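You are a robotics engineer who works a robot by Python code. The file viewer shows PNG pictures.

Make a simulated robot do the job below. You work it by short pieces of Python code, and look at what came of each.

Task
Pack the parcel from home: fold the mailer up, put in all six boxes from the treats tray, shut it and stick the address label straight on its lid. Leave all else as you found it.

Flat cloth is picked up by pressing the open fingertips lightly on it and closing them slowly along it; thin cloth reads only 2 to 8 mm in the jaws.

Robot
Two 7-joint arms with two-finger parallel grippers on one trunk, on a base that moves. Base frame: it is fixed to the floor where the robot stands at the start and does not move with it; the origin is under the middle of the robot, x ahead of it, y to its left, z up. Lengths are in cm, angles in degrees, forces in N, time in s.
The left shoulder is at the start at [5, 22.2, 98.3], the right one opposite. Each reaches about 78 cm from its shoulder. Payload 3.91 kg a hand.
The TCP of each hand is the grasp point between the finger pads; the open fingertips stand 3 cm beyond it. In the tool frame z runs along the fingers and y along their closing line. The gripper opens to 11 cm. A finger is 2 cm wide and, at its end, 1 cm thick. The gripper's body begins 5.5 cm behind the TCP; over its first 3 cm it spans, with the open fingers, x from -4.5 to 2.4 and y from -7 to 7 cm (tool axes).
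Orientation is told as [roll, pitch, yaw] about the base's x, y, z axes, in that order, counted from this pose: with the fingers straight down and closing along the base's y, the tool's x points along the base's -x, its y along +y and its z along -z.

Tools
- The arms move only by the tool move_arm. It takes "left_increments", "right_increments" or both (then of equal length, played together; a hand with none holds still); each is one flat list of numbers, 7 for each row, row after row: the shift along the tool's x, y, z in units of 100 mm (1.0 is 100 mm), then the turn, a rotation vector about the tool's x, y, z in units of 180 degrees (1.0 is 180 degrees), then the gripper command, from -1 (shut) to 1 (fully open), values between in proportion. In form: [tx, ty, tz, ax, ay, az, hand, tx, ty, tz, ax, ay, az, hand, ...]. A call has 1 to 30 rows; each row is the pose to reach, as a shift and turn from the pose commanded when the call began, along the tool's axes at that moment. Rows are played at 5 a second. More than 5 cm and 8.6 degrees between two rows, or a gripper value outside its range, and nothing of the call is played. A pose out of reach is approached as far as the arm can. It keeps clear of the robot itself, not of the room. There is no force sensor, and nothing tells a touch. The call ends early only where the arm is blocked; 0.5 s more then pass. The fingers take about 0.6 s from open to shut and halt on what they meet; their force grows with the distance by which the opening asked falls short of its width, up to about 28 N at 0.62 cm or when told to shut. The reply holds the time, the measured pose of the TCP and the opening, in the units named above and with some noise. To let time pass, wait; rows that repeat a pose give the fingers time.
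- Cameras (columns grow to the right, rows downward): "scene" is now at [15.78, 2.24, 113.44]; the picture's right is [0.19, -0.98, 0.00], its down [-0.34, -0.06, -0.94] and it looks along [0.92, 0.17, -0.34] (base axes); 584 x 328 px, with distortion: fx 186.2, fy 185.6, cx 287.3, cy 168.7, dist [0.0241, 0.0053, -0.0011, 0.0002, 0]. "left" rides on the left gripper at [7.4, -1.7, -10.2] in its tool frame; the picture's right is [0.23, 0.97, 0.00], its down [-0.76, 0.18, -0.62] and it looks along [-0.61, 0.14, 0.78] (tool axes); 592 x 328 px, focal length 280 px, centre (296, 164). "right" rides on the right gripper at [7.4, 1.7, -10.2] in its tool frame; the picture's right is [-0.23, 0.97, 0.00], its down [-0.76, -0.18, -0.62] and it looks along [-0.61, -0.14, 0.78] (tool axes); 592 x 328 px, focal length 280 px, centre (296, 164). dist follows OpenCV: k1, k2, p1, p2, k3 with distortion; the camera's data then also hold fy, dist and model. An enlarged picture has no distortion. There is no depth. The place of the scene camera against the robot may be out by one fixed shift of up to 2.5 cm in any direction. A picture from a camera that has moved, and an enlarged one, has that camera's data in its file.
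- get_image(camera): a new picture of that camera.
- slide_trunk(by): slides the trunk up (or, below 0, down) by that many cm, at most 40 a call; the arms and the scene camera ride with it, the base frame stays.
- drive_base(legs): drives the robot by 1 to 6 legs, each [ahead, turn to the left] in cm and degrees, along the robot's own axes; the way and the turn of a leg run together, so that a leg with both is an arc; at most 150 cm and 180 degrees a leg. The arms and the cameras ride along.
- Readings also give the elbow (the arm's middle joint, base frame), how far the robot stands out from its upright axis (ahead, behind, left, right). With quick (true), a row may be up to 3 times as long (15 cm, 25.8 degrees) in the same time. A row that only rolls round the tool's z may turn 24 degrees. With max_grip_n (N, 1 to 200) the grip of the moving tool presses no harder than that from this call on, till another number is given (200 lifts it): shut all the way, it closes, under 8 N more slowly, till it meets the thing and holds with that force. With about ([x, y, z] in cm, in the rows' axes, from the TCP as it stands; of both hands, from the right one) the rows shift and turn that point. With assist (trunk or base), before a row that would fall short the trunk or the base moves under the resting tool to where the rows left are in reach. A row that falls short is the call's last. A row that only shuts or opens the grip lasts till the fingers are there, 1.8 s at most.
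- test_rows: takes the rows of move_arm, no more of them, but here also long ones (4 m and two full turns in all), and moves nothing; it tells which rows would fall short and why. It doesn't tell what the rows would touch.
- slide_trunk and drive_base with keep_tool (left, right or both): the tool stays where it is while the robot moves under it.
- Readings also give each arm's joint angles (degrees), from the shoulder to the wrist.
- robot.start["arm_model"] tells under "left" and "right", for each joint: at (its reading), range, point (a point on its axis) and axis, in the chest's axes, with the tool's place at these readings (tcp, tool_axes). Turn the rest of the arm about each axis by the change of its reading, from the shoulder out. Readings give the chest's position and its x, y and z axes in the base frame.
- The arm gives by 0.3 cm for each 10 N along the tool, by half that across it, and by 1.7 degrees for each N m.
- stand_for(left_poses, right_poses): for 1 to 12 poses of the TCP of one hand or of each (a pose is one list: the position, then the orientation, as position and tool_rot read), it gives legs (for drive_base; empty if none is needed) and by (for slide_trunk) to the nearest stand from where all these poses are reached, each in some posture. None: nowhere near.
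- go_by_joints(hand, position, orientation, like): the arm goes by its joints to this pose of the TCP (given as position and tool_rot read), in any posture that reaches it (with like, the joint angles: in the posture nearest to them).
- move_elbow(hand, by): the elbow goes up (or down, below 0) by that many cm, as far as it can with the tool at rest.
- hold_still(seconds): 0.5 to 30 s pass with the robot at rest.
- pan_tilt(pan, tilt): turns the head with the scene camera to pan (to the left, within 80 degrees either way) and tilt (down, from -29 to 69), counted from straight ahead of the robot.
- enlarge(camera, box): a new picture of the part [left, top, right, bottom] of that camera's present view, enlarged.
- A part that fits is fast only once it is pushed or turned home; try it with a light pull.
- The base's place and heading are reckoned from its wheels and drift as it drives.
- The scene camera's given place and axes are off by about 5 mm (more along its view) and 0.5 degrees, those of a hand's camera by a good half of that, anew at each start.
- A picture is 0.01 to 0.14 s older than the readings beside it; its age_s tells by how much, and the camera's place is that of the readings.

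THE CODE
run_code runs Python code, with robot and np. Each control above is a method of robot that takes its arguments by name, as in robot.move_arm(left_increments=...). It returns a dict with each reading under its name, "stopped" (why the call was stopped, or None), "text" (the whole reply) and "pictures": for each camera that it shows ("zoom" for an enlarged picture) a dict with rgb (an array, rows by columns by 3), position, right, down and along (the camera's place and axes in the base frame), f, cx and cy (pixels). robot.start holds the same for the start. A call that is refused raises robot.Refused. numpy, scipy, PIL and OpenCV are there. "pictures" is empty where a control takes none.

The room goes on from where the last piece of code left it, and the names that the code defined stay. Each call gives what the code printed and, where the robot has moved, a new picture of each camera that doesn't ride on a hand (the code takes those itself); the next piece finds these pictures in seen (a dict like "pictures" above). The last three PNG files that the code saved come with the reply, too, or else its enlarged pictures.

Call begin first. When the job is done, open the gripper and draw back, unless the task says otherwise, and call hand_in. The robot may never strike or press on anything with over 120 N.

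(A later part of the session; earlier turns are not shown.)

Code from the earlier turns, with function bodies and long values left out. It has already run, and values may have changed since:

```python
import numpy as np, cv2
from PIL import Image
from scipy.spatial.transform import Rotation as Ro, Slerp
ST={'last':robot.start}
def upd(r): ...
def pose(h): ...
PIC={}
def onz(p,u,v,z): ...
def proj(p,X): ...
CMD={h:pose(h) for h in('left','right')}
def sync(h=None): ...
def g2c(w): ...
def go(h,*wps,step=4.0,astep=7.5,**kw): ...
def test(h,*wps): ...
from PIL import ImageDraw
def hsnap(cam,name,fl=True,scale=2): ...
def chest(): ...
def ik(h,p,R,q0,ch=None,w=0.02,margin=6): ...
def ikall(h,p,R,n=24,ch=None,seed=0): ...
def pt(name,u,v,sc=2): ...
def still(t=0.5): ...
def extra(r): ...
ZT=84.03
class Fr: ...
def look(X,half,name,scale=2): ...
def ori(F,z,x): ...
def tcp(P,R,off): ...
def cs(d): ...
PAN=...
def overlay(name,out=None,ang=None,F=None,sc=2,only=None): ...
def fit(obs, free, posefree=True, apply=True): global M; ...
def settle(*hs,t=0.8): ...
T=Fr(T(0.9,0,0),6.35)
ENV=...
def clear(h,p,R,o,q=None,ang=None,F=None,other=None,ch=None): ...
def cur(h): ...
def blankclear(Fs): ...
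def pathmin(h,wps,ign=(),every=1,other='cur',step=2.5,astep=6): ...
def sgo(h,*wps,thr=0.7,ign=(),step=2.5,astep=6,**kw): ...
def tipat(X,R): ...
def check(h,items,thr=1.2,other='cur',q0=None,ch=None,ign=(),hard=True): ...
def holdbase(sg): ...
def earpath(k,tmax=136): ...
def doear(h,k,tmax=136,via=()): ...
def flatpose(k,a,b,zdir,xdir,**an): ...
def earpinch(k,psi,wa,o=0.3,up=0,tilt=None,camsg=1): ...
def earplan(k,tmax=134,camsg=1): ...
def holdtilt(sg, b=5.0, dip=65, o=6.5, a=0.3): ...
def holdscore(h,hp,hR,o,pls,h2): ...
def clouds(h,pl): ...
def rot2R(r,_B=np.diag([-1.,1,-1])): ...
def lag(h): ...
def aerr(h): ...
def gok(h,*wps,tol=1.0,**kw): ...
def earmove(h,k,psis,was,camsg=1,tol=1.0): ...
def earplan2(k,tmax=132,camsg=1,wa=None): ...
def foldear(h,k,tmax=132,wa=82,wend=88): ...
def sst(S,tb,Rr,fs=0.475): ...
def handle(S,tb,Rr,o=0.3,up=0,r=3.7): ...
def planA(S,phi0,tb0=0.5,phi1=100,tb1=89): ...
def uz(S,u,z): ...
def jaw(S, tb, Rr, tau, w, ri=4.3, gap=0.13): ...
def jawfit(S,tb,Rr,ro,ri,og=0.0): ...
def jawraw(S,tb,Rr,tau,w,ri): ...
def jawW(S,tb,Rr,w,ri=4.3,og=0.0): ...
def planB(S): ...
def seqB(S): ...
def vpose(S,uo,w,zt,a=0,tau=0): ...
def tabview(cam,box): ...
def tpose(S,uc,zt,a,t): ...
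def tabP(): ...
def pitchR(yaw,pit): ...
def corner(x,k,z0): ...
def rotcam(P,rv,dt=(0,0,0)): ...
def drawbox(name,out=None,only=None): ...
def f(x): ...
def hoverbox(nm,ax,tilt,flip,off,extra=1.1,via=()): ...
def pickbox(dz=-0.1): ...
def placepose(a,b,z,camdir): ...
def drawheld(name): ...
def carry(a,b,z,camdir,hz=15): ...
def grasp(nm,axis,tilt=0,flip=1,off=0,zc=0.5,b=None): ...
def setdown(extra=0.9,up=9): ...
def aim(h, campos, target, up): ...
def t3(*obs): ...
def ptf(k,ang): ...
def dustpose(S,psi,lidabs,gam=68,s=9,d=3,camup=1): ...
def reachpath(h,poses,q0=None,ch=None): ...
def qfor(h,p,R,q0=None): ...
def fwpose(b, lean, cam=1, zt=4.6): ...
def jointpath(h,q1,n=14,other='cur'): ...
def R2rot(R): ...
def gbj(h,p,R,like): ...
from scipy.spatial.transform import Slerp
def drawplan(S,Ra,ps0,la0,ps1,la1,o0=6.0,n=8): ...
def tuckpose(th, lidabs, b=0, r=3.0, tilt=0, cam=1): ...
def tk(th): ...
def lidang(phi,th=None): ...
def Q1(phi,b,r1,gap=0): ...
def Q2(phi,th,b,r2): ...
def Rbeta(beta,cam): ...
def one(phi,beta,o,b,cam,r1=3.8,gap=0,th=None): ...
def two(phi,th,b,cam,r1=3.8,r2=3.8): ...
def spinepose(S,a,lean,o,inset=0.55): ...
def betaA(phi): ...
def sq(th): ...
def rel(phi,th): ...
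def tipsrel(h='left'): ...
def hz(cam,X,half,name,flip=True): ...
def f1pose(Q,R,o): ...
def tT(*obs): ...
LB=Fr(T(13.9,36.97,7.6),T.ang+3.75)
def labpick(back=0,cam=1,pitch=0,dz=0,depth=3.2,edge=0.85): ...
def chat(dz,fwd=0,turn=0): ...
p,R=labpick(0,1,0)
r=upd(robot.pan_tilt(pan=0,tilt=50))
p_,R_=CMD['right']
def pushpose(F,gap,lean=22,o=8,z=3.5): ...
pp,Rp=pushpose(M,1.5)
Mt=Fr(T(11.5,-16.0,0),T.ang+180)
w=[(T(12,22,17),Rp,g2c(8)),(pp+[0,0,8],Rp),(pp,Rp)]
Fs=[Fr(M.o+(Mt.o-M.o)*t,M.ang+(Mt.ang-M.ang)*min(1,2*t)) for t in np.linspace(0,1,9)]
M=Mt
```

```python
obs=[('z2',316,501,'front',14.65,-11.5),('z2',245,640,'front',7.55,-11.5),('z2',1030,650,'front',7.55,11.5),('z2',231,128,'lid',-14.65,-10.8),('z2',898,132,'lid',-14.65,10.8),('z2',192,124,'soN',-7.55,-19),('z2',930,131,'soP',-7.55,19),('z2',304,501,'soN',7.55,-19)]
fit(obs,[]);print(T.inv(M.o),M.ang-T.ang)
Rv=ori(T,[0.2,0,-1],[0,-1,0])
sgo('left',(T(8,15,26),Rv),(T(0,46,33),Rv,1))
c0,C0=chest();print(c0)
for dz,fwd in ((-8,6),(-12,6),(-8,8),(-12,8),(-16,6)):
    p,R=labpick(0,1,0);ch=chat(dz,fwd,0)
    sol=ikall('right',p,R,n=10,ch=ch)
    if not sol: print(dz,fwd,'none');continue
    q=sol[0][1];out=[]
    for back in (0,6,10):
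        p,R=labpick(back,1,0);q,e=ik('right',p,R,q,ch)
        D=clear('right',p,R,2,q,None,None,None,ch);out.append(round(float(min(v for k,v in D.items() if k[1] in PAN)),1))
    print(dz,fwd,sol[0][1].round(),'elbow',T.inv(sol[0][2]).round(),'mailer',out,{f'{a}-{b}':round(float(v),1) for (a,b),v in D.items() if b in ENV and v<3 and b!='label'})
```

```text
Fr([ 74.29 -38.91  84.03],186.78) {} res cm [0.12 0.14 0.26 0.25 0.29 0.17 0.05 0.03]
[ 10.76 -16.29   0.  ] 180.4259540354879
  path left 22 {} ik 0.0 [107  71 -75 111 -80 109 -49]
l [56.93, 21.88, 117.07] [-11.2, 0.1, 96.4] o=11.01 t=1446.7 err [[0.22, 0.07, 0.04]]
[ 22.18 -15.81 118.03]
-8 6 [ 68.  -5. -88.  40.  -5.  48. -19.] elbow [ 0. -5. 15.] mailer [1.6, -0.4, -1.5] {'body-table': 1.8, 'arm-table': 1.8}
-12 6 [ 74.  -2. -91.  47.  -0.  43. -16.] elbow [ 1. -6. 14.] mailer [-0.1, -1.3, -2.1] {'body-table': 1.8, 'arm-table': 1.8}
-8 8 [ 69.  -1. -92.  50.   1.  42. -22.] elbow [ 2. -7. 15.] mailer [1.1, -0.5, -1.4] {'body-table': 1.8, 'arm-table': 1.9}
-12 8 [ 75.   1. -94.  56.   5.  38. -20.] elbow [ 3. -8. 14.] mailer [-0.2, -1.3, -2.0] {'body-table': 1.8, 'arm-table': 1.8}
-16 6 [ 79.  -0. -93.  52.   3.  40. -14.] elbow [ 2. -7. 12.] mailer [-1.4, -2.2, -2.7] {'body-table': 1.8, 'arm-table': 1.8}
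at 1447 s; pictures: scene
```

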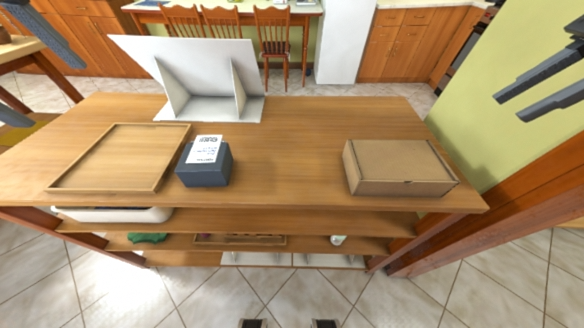

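```python
def chat(dz,fwd=0,turn=0,left=0):
    Rz=Ro.from_euler('z',turn,degrees=True).as_matrix()
    return c0+[0,0,dz]+C0[:,0]*fwd+C0[:,1]*left,Rz@C0
for dz,fwd,left,turn in ((-2,10,0,0),(-4,9,0,0),(-4,7,7,0),(-6,6,10,0),(-6,4,14,0),(-4,5,5,10),(-4,7.5,7.5,15)):
    p,R=labpick(0,1,0);ch=chat(dz,fwd,turn,left)
    sol=ikall('right',p,R,n=10,ch=ch)
    if not sol: print(dz,fwd,left,turn,'none');continue
    q=sol[0][1];out=[]
    for back in (0,6):
        p,R=labpick(back,1,0);q,e=ik('right',p,R,q,ch)
        D=clear('right',p,R,2,q,None,None,None,ch);out.append(round(float(min(v for k,v in D.items() if k[1] in PAN)),1))
    print(dz,fwd,left,turn,sol[0][1].round(),'elbow',T.inv(sol[0][2]).round(),'mailer',out)
```

```text
-2 10 0 0 [ 61.  -3. -90.  46.  -2.  44. -28.] elbow [ 3. -6. 18.] mailer [3.1, 0.8]
-4 9 0 0 [ 64.  -3. -90.  46.  -1.  44. -25.] elbow [ 2. -6. 17.] mailer [2.5, 0.4]
-4 7 7 0 [ 64.   7. -90.  52.  -2.  49. -24.] elbow [ 1. -4. 17.] mailer [3.3, 1.4]
-6 6 10 0 [ 67.  12. -90.  55.  -1.  50. -22.] elbow [-0. -4. 16.] mailer [2.9, 1.3]
-6 4 14 0 [ 67.  15. -88.  51.  -4.  57. -20.] elbow [-2. -1. 16.] mailer [4.4, 2.3]
-4 5 5 10 [ 64.  18. -88.  58.   2.  44. -27.] elbow [ 2. -6. 17.] mailer [2.9, 1.1]
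-4 7.5 7.5 15 [ 62.  34. -89.  76.   8.  37. -34.] elbow [ 6. -8. 18.] mailer [2.6, 1.3]
at 1447 s; pictures: none, as the robot has not moved
```

```python
pk,Rk_=labpick(0,1,0)
p_,R_=CMD['right']
sl=Slerp([0,1],Ro.from_matrix([R_,Rk_]))
w=[(T(4,-5,30),sl(0.4).as_matrix()),(T(6,20,27),Rk_,g2c(3))]
print(pathmin('right',w));print(test('right',*w))
sgo('right',*w,step=3.5,astep=7)
print(ST['last']['right_joint angles'],T.inv(np.array(ST['last']['right_elbow'])),T.inv(np.array(ST['last']['left_elbow'])))
```

```text
({}, np.float64(0.0), array([ 66.35,  30.68, -71.35,  95.22, -30.97,  33.9 ,  13.46]), 19)
every row is in reach
  path right 17 {} ik 0.0 [ 66  31 -71  95 -31  34  14]
r [65.76, -3.51, 111.23] [-90.1, -0.1, -170.2] o=2.98 t=1450.5 err [[0.21, -0.14, 0.2]]
[66.7, 30.6, -72.2, 94.9, -29.6, 33.3, 12.2] [ -8.62 -23.2   24.4 ] [-23.11  62.1   38.32]
at 1450 s; pictures: scene
```

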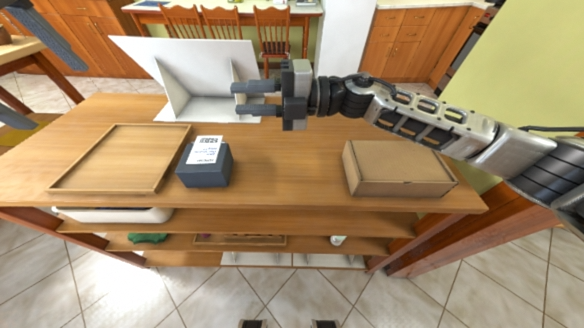

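```python
def labov(name,F=None,out=None,pts=None):
    F=F or LB;P=PIC[name];im=Image.fromarray(P['rgb']);im=im.resize((im.width*2,im.height*2),Image.LANCZOS);d=ImageDraw.Draw(im,'RGBA')
    X=np.array([F(x,y,0) for x,y in((5.71,3.79),(5.71,-3.79),(-5.71,-3.79),(-5.71,3.79))]) if pts is None else pts
    u=(proj(P,X)+.5)*2-.5;d.line([tuple(x) for x in u]+[tuple(u[0])],fill=(255,0,0,200),width=1);im.save((out or name+'_o')+'.png')
look(LB(0,0,0),12,'zb');labov('zb')
r=upd(robot.drive_base(legs=[[10,0]]));print(r['stopped'],extra(r),r['robot x, y, heading'])
r=upd(robot.slide_trunk(by=-3));print(r['stopped'],extra(r),r['chest position'])
still(1.0);sync('left');sync('right')
look(LB(0,0,0),12,'z1');labov('z1')
print(T.inv(pose('right')[0]),T.inv(pose('left')[0]))
for n in ('zb_o.png','z1_o.png'): Image.open(n).save(n)
```

```text
None  [32.25, -15.03, 7.0]
None  [32.01, -14.83, 115.49]
[16.02 20.09 24.1 ] [ 9.87 46.17 30.12]
at 1454 s; pictures: scene, z1.png, zb_o.png, z1_o.png
```

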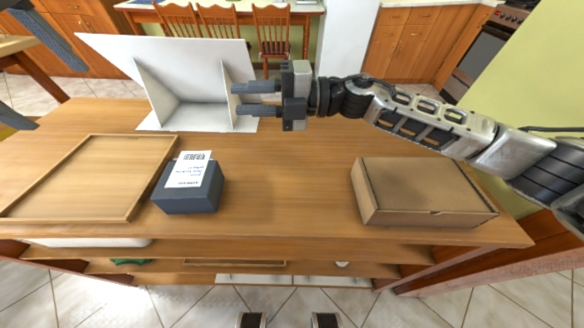

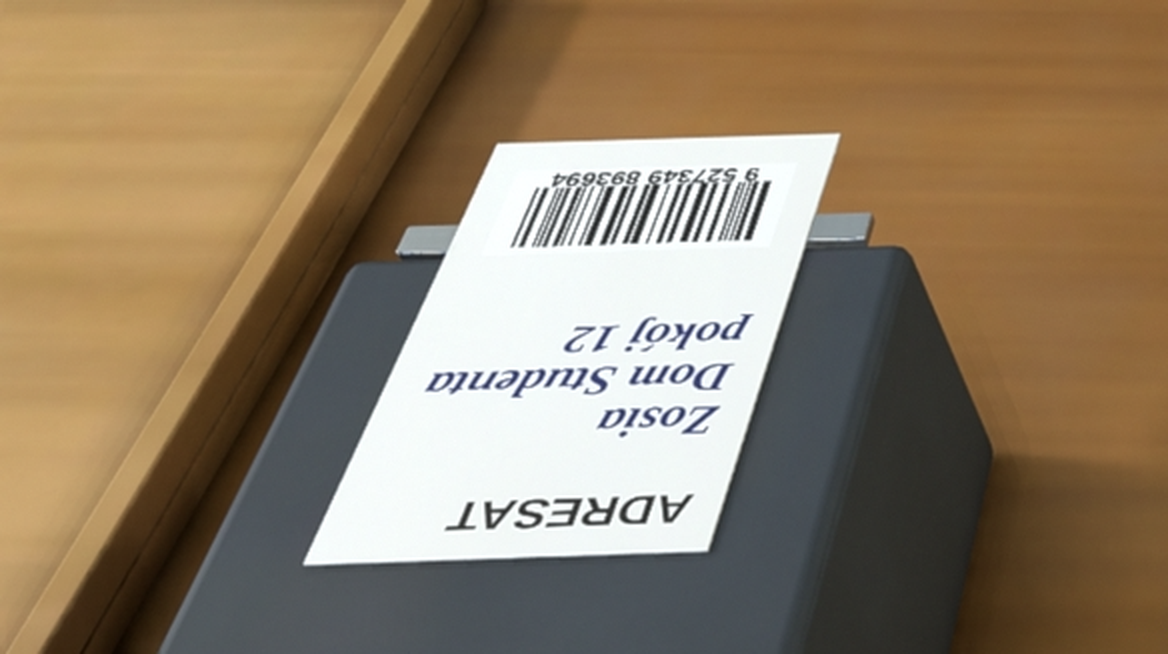

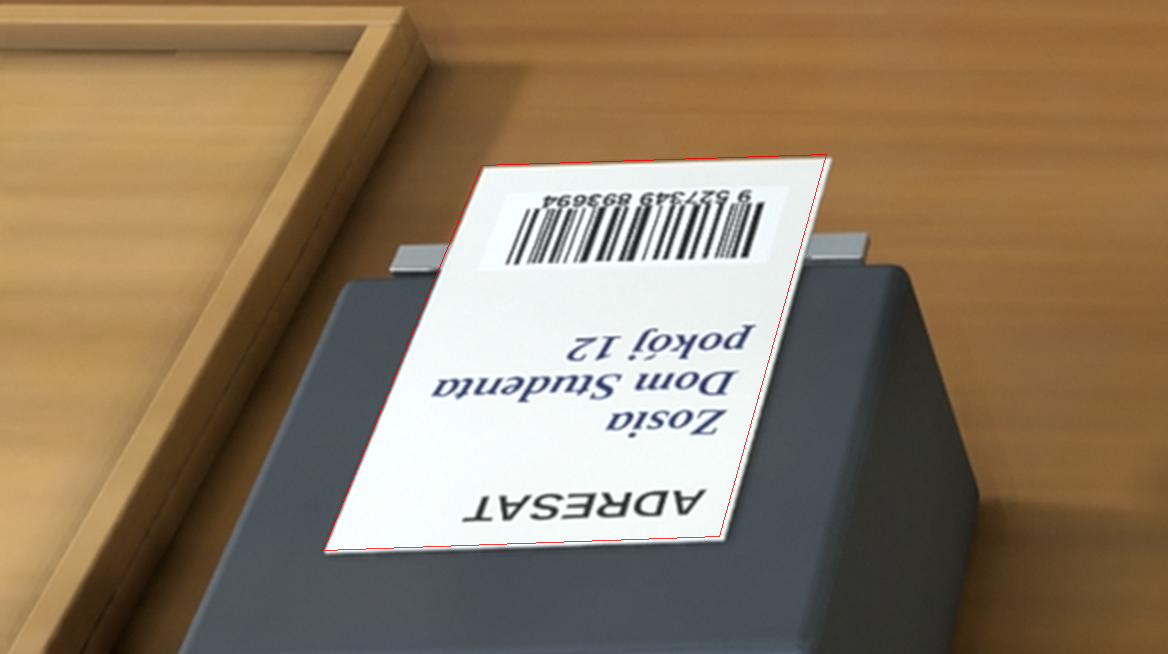

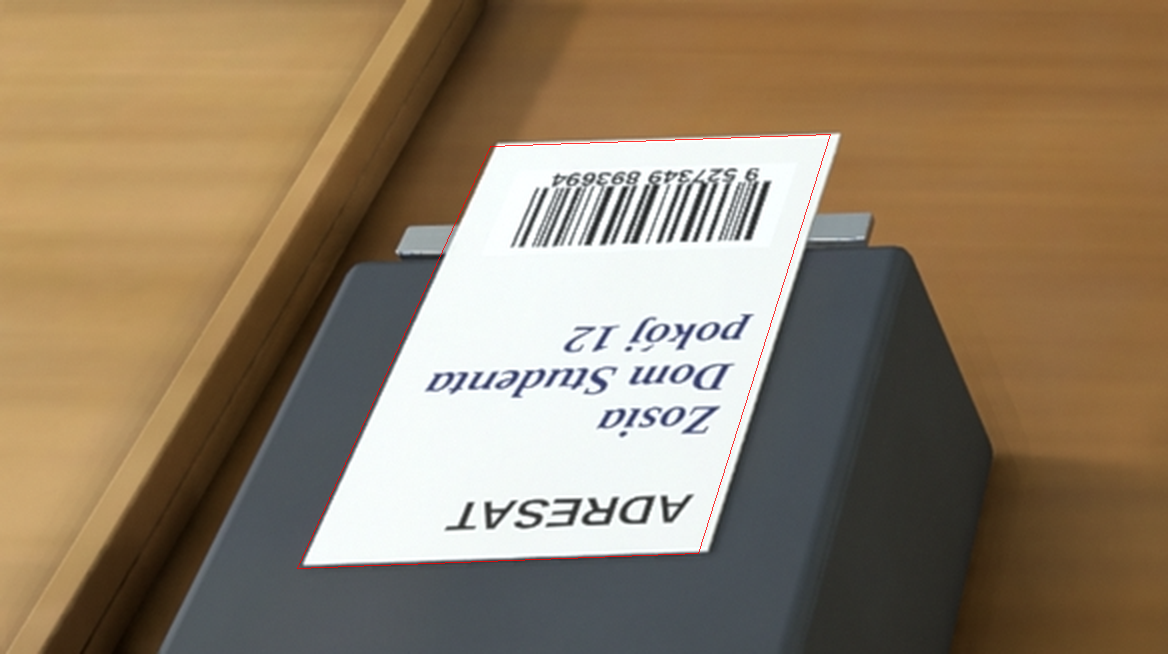

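```python
def nowclear(h,thr=4):
    p,R=pose(h);q=np.array(ST['last'][h+'_joint angles'],float)
    D=clear(h,p,R,ST['last'][h+'_opening'],q,None,None,cur('left' if h=='right' else 'right'))
    m=min(v for k,v in D.items() if k[1] in PAN)
    print('  q',q.round(),'elbow',T.inv(np.array(ST['last'][h+'_elbow'])).round(1),'mailer',round(float(m),1),{f'{a}-{b}':round(float(v),1) for (a,b),v in D.items() if b not in PAN and v<thr},'chest',ST['last']['chest position'][2])
    return m
nowclear('right')
pa,Ra=labpick(4.7,1,0)
print(test('right',(pa+[0,0,12],Ra),(pa,Ra),(pk,Rk_)))
sgo('right',(pa+[0,0,12],Ra));nowclear('right')
sgo('right',(pa+[0,0,6],Ra),ign=('fing-label',));nowclear('right')
```

```text
q [ 67.  31. -72.  95. -30.  33.  12.] elbow [  1.3 -23.2  21.5] mailer 7.9 {} chest 115.49
every row is in reach
  path right 5 {} ik 0.0 [ 64  11 -73  73 -31  36   5]
r [77.7, 7.18, 103.55] [-90.2, 0.2, -170.1] o=2.98 t=1455.3 err [[-0.06, 0.12, -0.08]]
  q [ 64.  11. -73.  72. -32.  36.   4.] elbow [  3.4 -13.   19. ] mailer 5.4 {} chest 115.49
  path right 3 {} ik 0.0 [ 57   8 -71  66 -32  40  -4]
r [77.57, 6.92, 97.65] [-90.2, 0.3, -170.1] o=2.98 t=1456.3 err [[-0.19, -0.14, 0.02]]
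  q [ 57.   9. -71.  66. -32.  40.  -4.] elbow [  2.  -12.2  15.8] mailer 2.3 {'fing-printer': 3.0, 'fing-label': 2.8} chest 115.49
at 1456 s; pictures: scene
```

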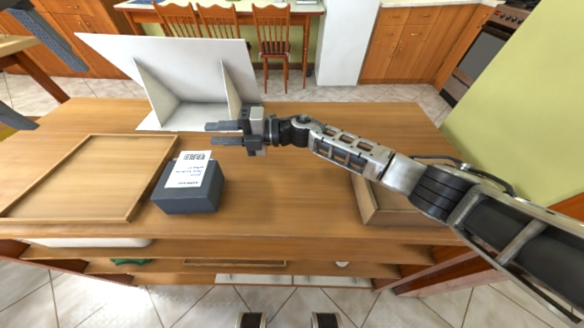

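```python
r=upd(robot.move_elbow(hand='right',by=11));print(r['stopped'],extra(r));sync('right');nowclear('right')
sgo('right',(pa+[0,0,3],Ra),ign=('fing-label',),step=1.5);nowclear('right')
```

```text
None 
  q [  83.    7. -117.   66.   41.   42.  -45.] elbow [  6.  -11.3  27.4] mailer 7.9 {'fing-printer': 3.0, 'fing-label': 2.8} chest 115.54
  path right 3 {'fing-printer': (0.9, 2)} ik 0.0 [  79    5 -118   61   40   45  -45]
r [77.74, 7.09, 94.74] [-89.8, -0.3, -169.5] o=2.98 t=1459.3 err [[-0.02, 0.03, 0.11]]
  q [  79.    4. -118.   60.   39.   46.  -44.] elbow [ 5.6 -9.9 25.1] mailer 6.1 {'fing-printer': 0.9, 'fing-label': 0.2} chest 115.57
at 1459 s; pictures: scene
```

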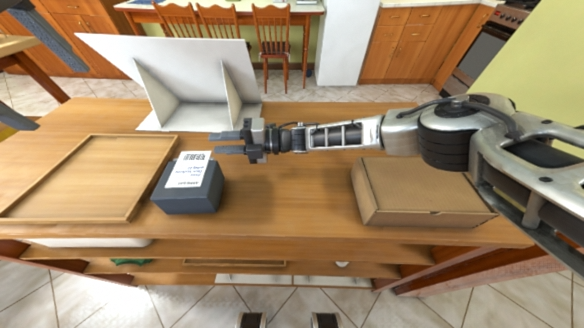

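```python
settle('right');hsnap('right','ra');labov('ra')
gok('right',(pa+T.R@np.array([0.2,0,0.4]),Ra),step=1);nowclear('right')
settle('right');hsnap('right','rb');labov('rb')
look(LB(5,-3,0),8,'z1');labov('z1')
for n in ('ra_o.png','rb_o.png','z1_o.png'): Image.open(n).save(n)
```

```text
right M [ -9.32 -45.18   7.97] lag [-0.25  0.06 -0.03] aerr 0.2 o 2.98
  q [  75.    2. -118.   54.   37.   49.  -45.] elbow [ 5.2 -8.6 23. ] mailer 4.1 {'fing-printer': 1.2, 'fing-label': 0.6, 'body-table': 2.1, 'cam-table': 4.0, 'cam-stand': 3.9, 'arm-table': 2.5} chest 115.56
at 1462 s; pictures: scene, ra_o.png, rb_o.png, z1_o.png
```

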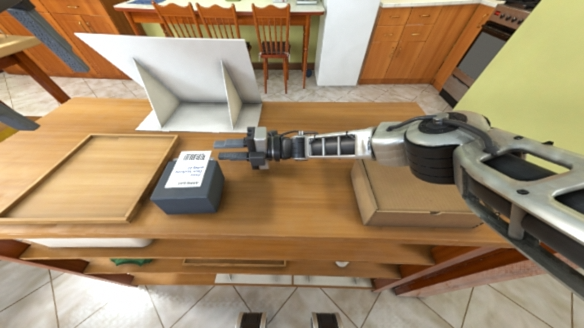

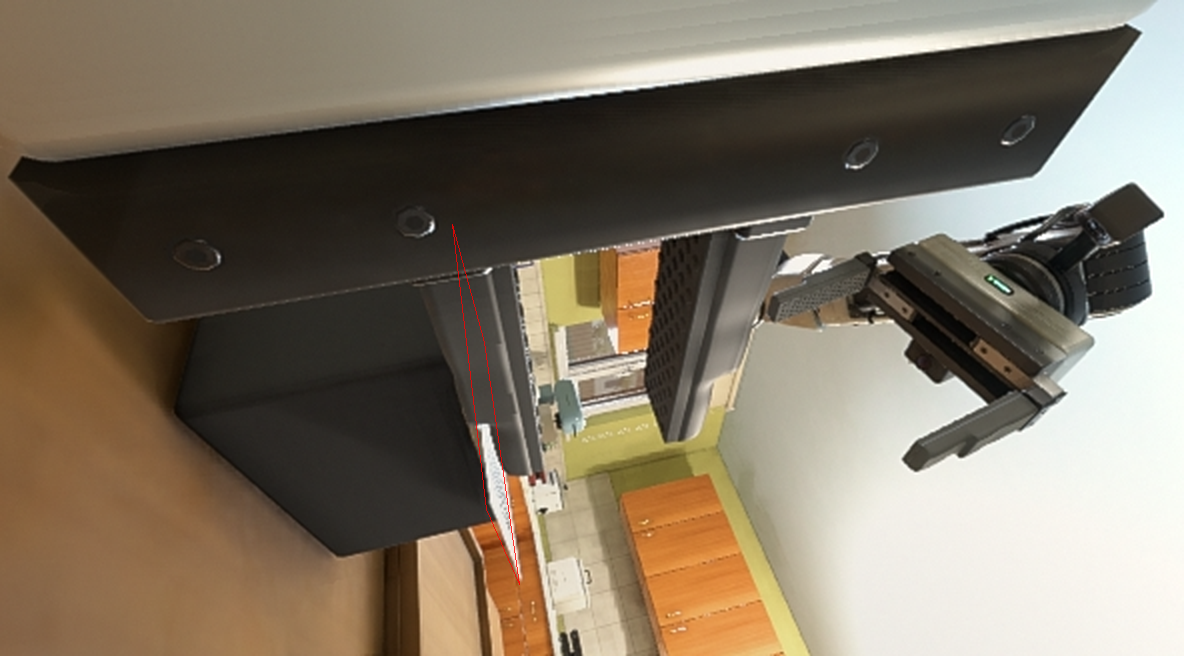

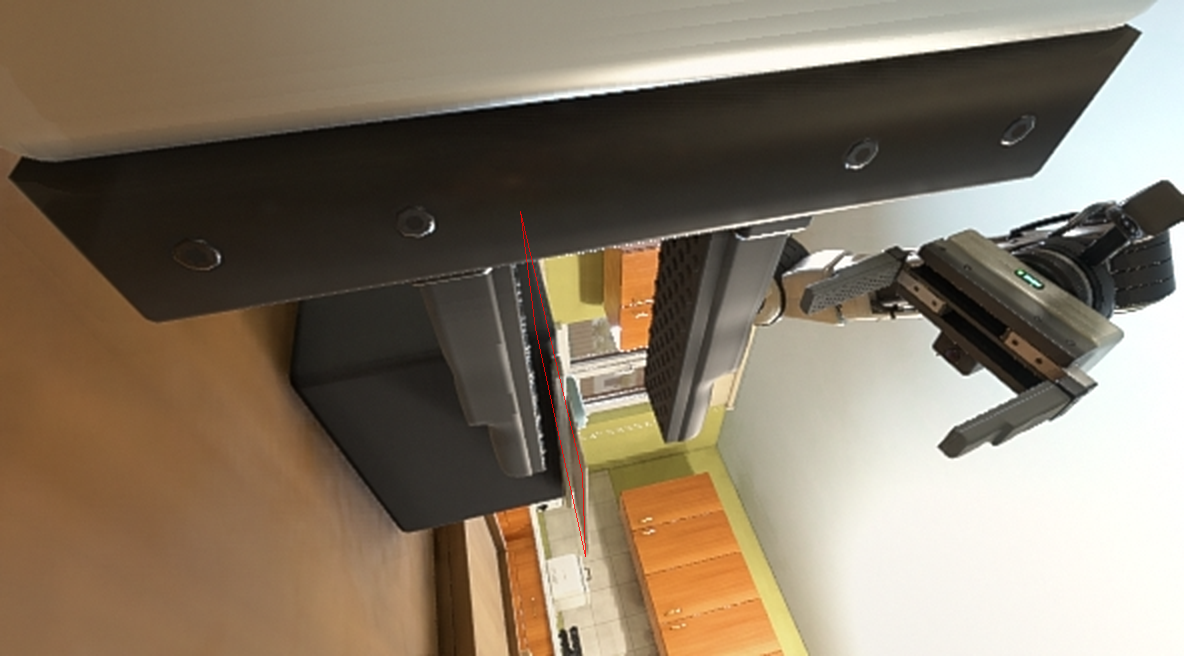

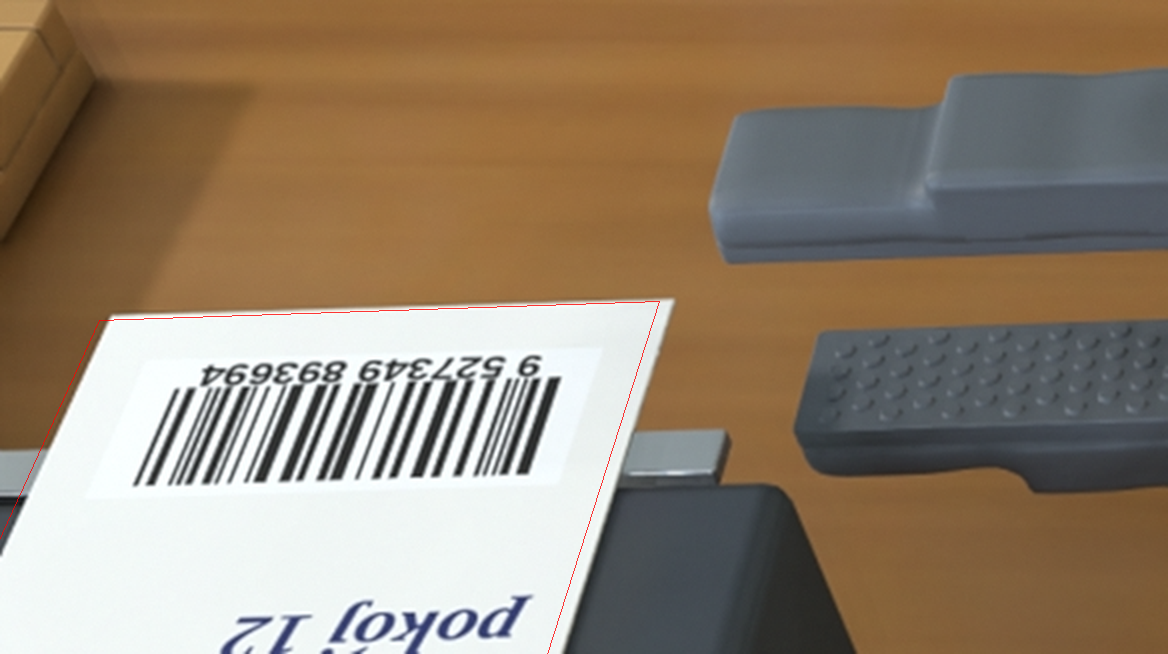

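```python
LB=Fr(LB.o+T.R@np.array([0.03,-0.13,0]),LB.ang)
pk,Rk_=labpick(0,1,0,dz=0.08)
gok('right',(labpick(4.5,1,0,dz=0.1,edge=0.65)[0],Rk_),(labpick(0,1,0,dz=0.1,edge=0.65)[0],Rk_),step=0.9)
settle('right')
gok('right',(pk,Rk_,g2c(1.6),3));still(0.6)
print('tips in label frame',LB.inv(pose('right')[0]+pose('right')[1][:,2]*3));nowclear('right')
hsnap('right','rb');labov('rb')
look(LB(5,-2,0),8,'z1');labov('z1')
```

```text
right M [ -8.76 -49.93   7.55] lag [ 0.06 -0.11 -0.15] aerr 0.2 o 2.98
   right M [ -8.61 -49.86   7.67] lag [ 0.02 -0.06 -0.01] aerr 0.4 o 1.55
tips in label frame [ 4.87 -0.54  0.11]
  q [  72.   -5. -116.   47.   37.   46.  -43.] elbow [ 4.3 -5.  21.8] mailer 6.0 {'fing-printer': 0.5, 'fing-label': 0.1, 'body-table': 1.9, 'body-printer': 1.8, 'body-label': 3.8, 'cam-table': 3.7, 'cam-stand': 3.8, 'arm-table': 2.3} chest 115.56
at 1466 s; pictures: scene, rb_o.png, z1.png, z1_o.png
```

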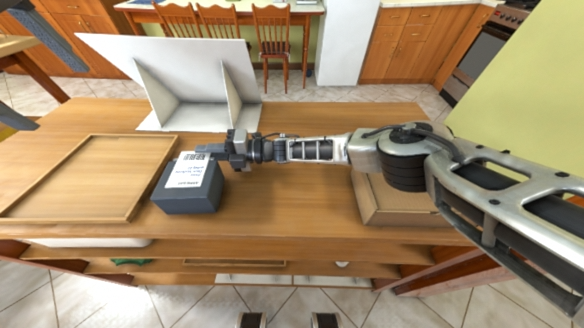

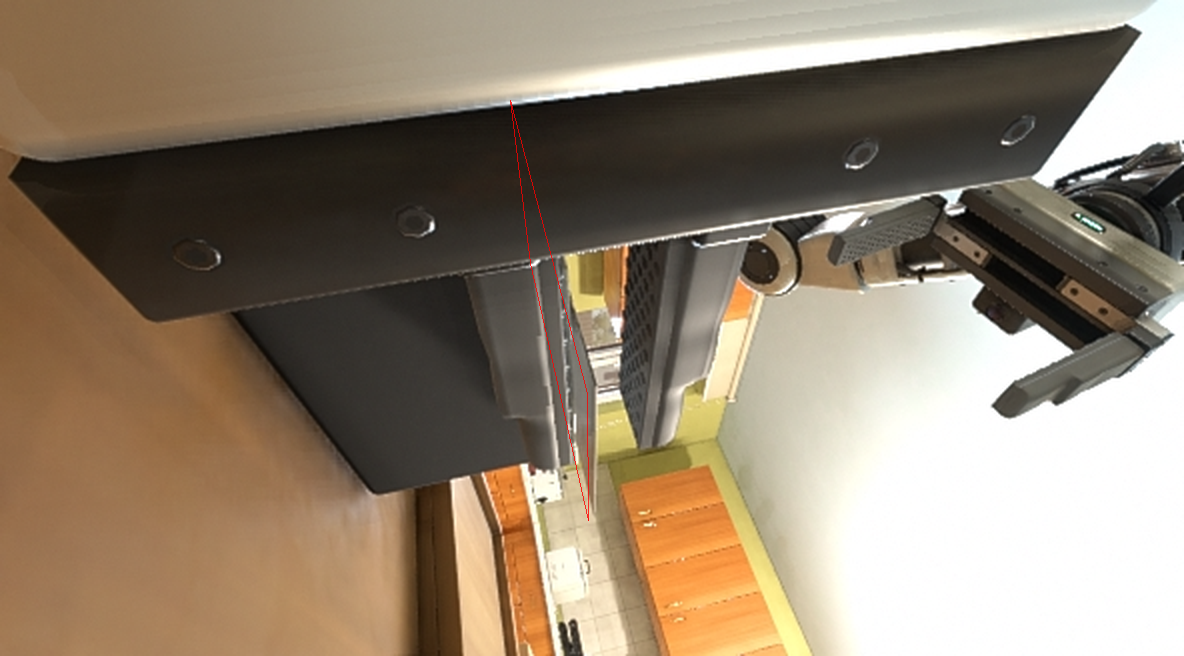

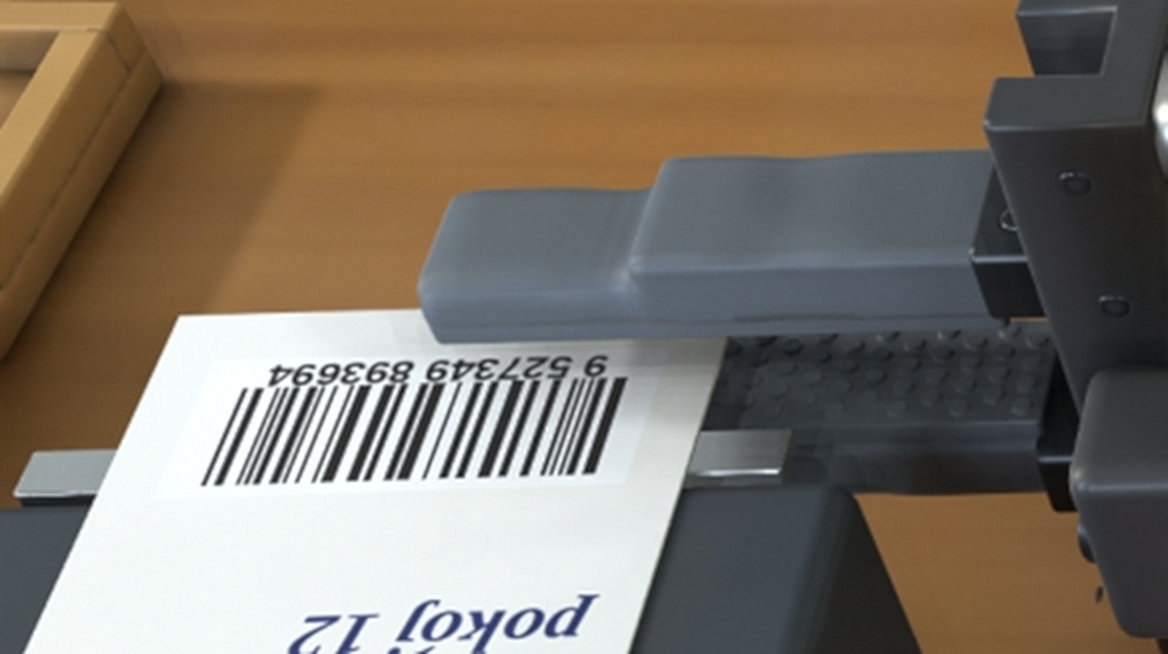

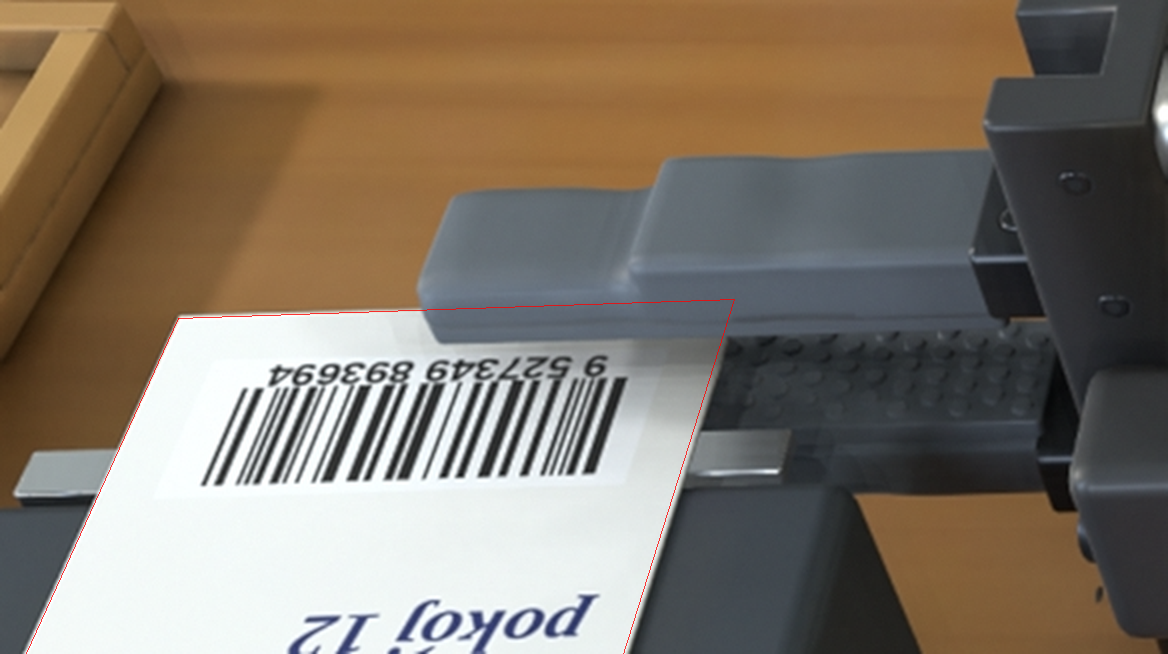

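```python
pk,Rk_=labpick(0,1,0,dz=0.1,edge=1.07)
gok('right',(pk,Rk_,None,2));still(0.5)
go('right',(None,None,-1),max_grip_n=22);still(0.6)
print('open',ST['last']['right_opening'],'lag',lag('right'))
pg,Rg=pose('right');print('tips',LB.inv(pg+Rg[:,2]*3))
gok('right',(pk+[0,0,0.6],Rk_,None,4));still(0.5)
hsnap('right','rb')
look(LB(0,0,0),12,'z1');labov('z1',Fr(LB.o+[0,0,0.6],LB.ang))
```

```text
right M [ -8.37 -49.79   7.87] lag [ 0.03 -0.    0.17] aerr 0.5 o 1.55
r [76.73, 11.57, 91.96] [-90.1, -0.1, -170.2] o=0.0 t=1467.7 err [[-0.03, 0.05, 0.23]]
open 0.0 lag [-0.02  0.05  0.22]
tips [ 4.64 -0.54  0.33]
   right M [ -8.21 -49.99   8.37] lag [ 0.2  -0.2   0.07] aerr 0.3 o 0.0
at 1470 s; pictures: scene, rb.png, z1.png, z1_o.png
```

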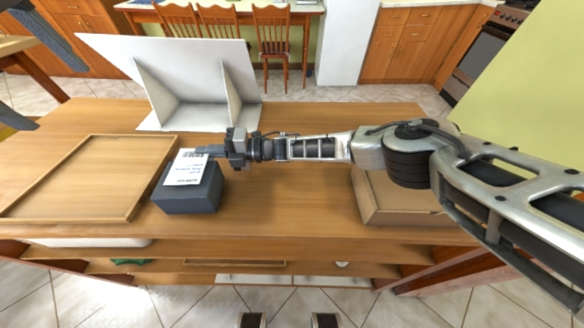

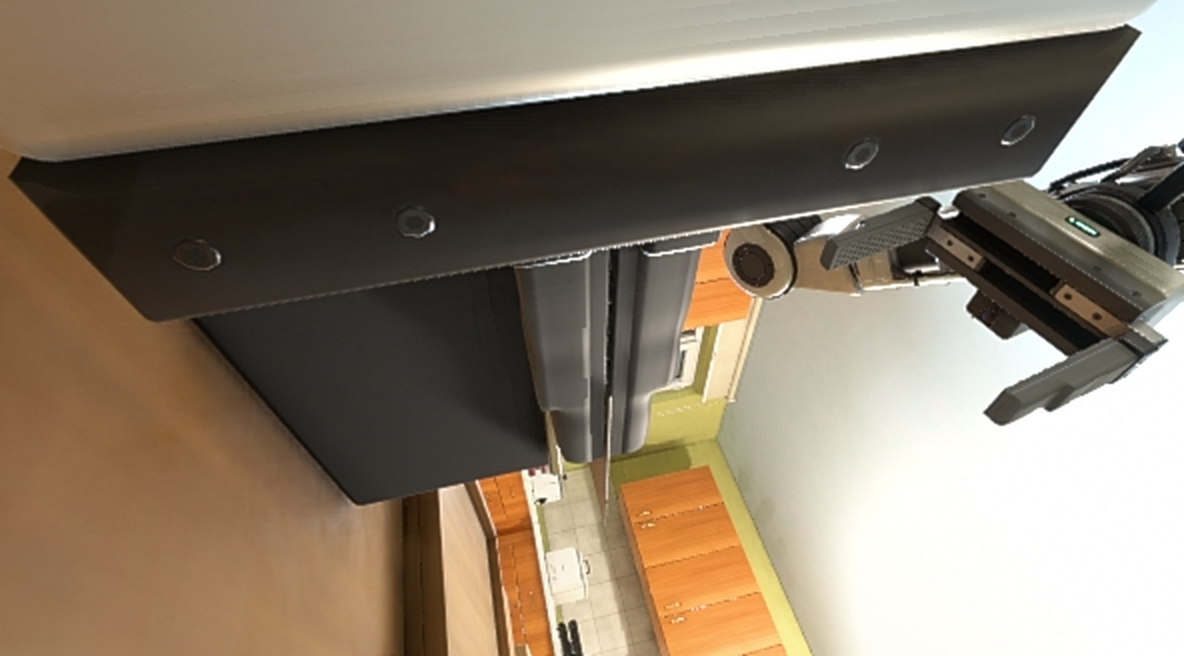

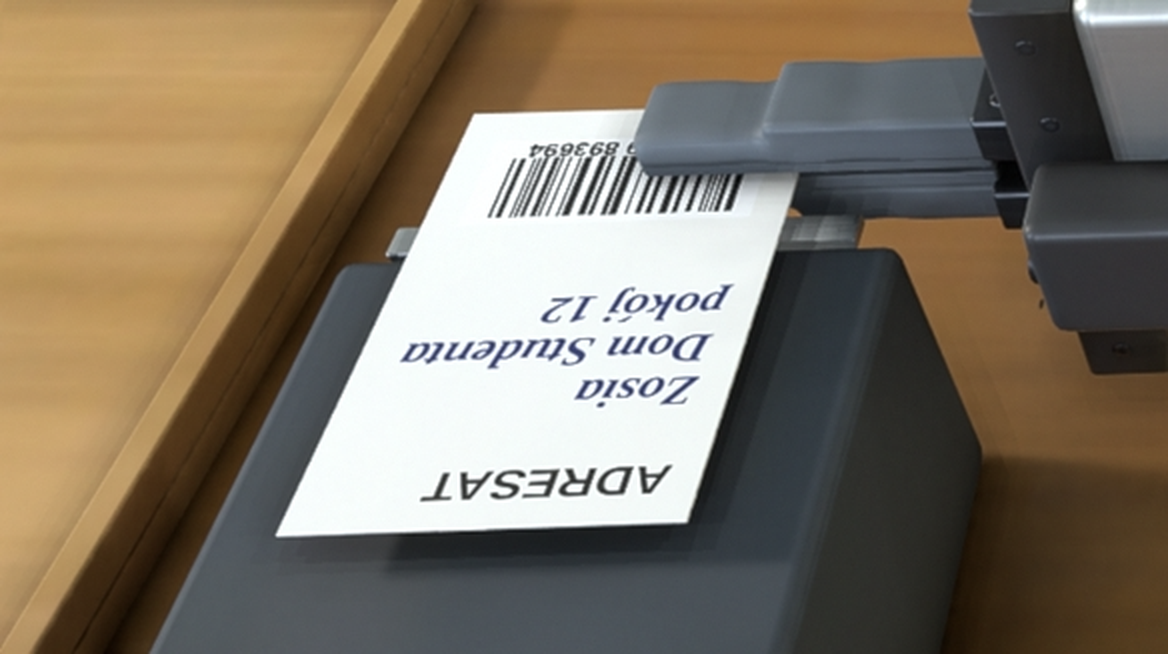

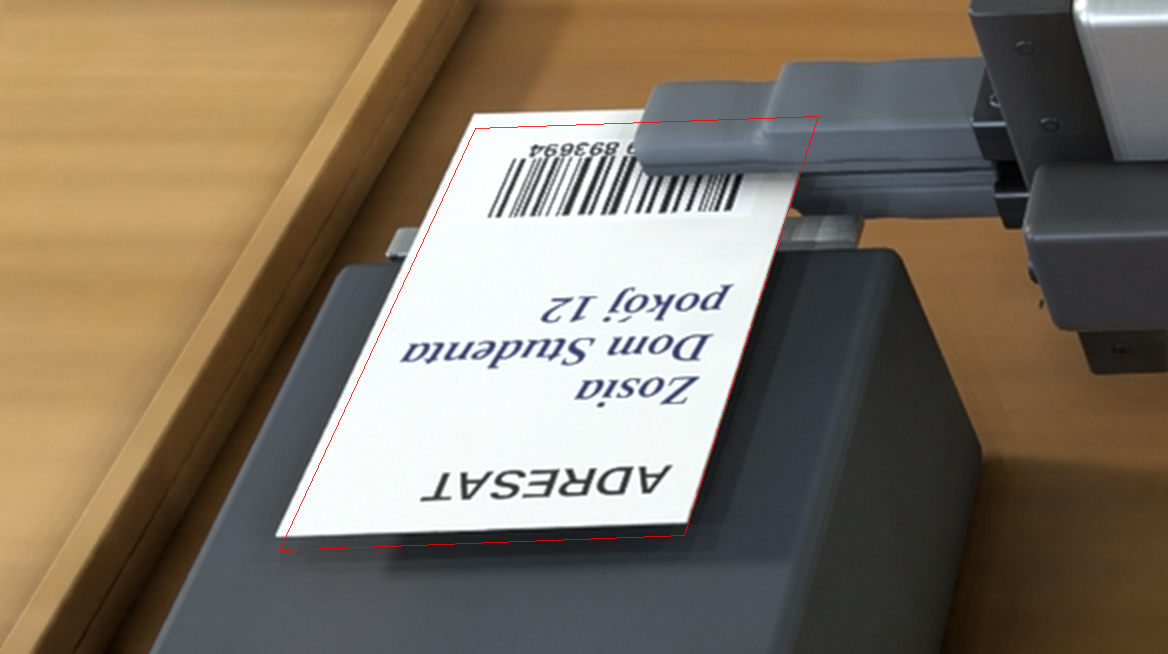

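```python
gok('right',(pk+[0,0,3],Rk_),(pk+[0,0,10]+T.R@np.array([-2,-6,0]),Rk_),step=1.5);nowclear('right')
still(0.5)
# label corners in the tool frame at the time of the pinch
LT=np.array([Rg.T@(LB(x,y,0)-pg) for x,y in((5.71,3.79),(5.71,-3.79),(-5.71,-3.79),(-5.71,3.79))]);LT[:,1]=0;print(LT)
def labw():
    p,R=pose('right');return p+LT@R.T
look(labw().mean(0),12,'z1');labov('z1',pts=labw())
hsnap('right','rb');labov('rb',pts=labw())
hsnap('left','lb');labov('lb',pts=labw())
for n in ('z1_o.png','rb_o.png','lb_o.png'): Image.open(n).save(n)
```

```text
right M [ -6.5  -43.77  17.87] lag [-0.14  0.04  0.17] aerr 0.3 o 0.0
  q [  88.   14. -113.   80.   40.   35.  -44.] elbow [  5.6 -15.1  29.3] mailer 10.4 {} chest 115.52
[[  1.05   0.     7.34]
 [  1.09   0.    -0.24]
 [-10.33   0.    -0.3 ]
 [-10.37   0.     7.28]]
at 1473 s; pictures: scene, z1_o.png, rb_o.png, lb_o.png
```

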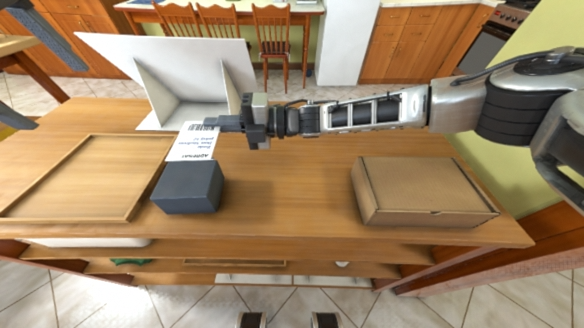

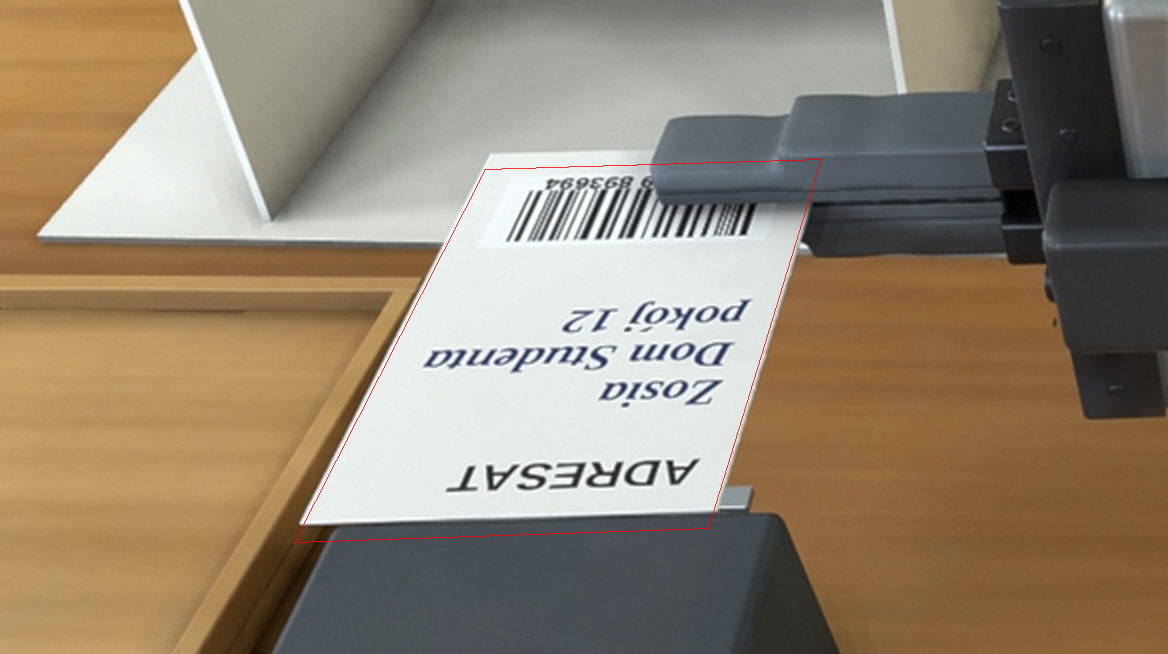

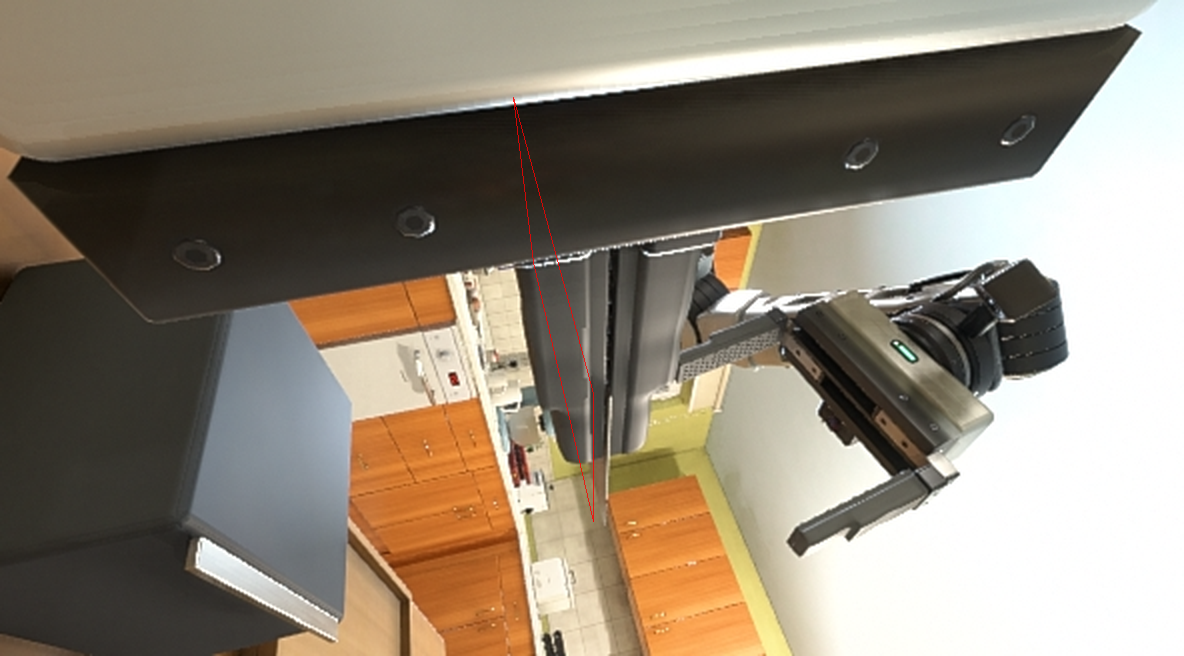

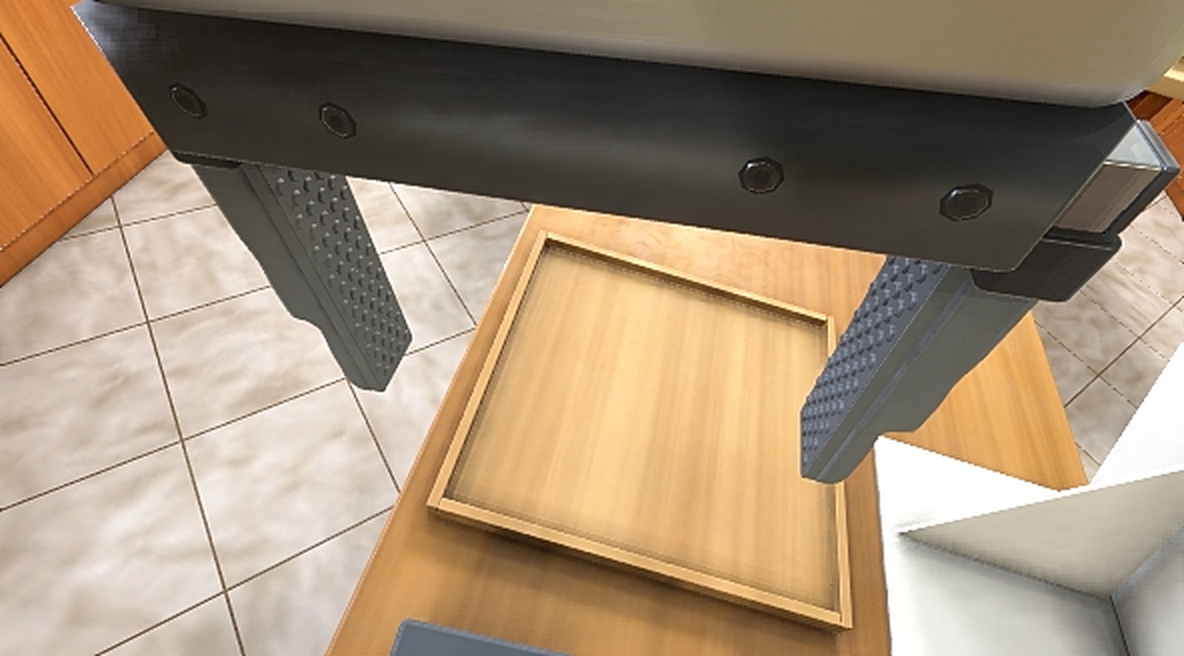

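```python
LT[:,1]=-0.3
def laypose(zpad=9.25,roll=10,pitch=0,da=0,db=0,yaw=0):
    F=Fr(M.o,M.ang+yaw)
    c,s=cs(roll);cp,sp=cs(pitch)
    R=ori(F,[-cp,0,-sp],[0,c,s])
    # label's own long axis in the tool frame
    cen=LT.mean(0);p=M(-0.1+da,db,0)-R@cen
    p[2]=ZT+zpad-(R@np.array([0,LT[0,1],3.0]))[2]
    return p,R
c0,C0=chest()
pl_,Rl=laypose()
print([M.inv(pl_+Rl@x).round(2) for x in LT])
for dz,fwd in ((0,-10),(0,-13),(-5,-13),(-5,-16)):
    ch=chat(dz,fwd);sol=ikall('right',pl_,Rl,n=14,ch=ch)
    print(dz,fwd,[(round(s[0]),s[1].round().astype(int).tolist(),T.inv(s[2]).round().tolist()) for s in sol[:3]])
```

```text
[array([-3.92,  5.6 ,  9.43]), array([3.66, 5.64, 9.44]), array([ 3.72, -5.6 ,  7.46]), array([-3.86, -5.64,  7.45])]
0 -10 [(25, [44, 78, -90, 119, -58, -59, 30], [-27.0, -39.0, 26.0]), (25, [16, 76, -58, 119, -59, -53, 26], [-30.0, -38.0, 23.0]), (25, [16, 76, -59, 119, -59, -53, 26], [-30.0, -38.0, 23.0])]
0 -13 [(30, [52, 75, -95, 114, -55, -56, 30], [-28.0, -38.0, 25.0]), (30, [18, 72, -56, 114, -57, -48, 23], [-32.0, -38.0, 22.0]), (30, [21, 72, -59, 114, -57, -49, 24], [-31.0, -38.0, 22.0])]
-5 -13 [(23, [52, 80, -87, 121, -47, -52, 23], [-30.0, -39.0, 22.0]), (23, [24, 78, -56, 121, -47, -48, 18], [-32.0, -39.0, 20.0]), (23, [22, 78, -54, 121, -47, -48, 17], [-32.0, -39.0, 20.0])]
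-5 -16 [(28, [55, 76, -87, 116, -45, -49, 22], [-31.0, -38.0, 21.0]), (28, [26, 73, -53, 116, -44, -43, 14], [-33.0, -38.0, 18.0]), (28, [27, 73, -55, 116, -44, -44, 14], [-33.0, -38.0, 18.0])]
at 1473 s; pictures: none, as the robot has not moved
```

```python
gok('right',(T(14,18,22),Rk_),step=2.5)
r=upd(robot.drive_base(legs=[[-13,0]]));print(r['stopped'],extra(r),r['robot x, y, heading'])
still(1.0);sync('left');sync('right');nowclear('right')
pl_,Rl=laypose()
ph_,Rh_=laypose(zpad=17,roll=0)
p_,R_=CMD['right'];sl=Slerp([0,1],Ro.from_matrix([R_,Rh_]))
w=[(T(8,2,22),sl(0.35).as_matrix()),(T(9,-12,20),sl(0.7).as_matrix()),(ph_,Rh_)]
print(pathmin('right',w));print(test('right',*w,(pl_,Rl)))
look(M(0,0,5),19,'z2');overlay('z2')
```

```text
right M [ -3.33 -34.65  22.09] lag [ 0.16 -0.38  0.09] aerr 0.4 o 0.0
None  [18.96, -16.59, 6.7]
  q [  97.   33. -117.  100.   40.   35.  -44.] elbow [-11.  -24.6  33.5] mailer 10.0 {} chest 115.44
({}, np.float64(0.0), array([  71.54,   81.3 , -102.77,  123.52,  138.73,   51.48, -149.  ]), 19)
every row is in reach
at 1477 s; pictures: scene, z2.png, z2_o.png
```

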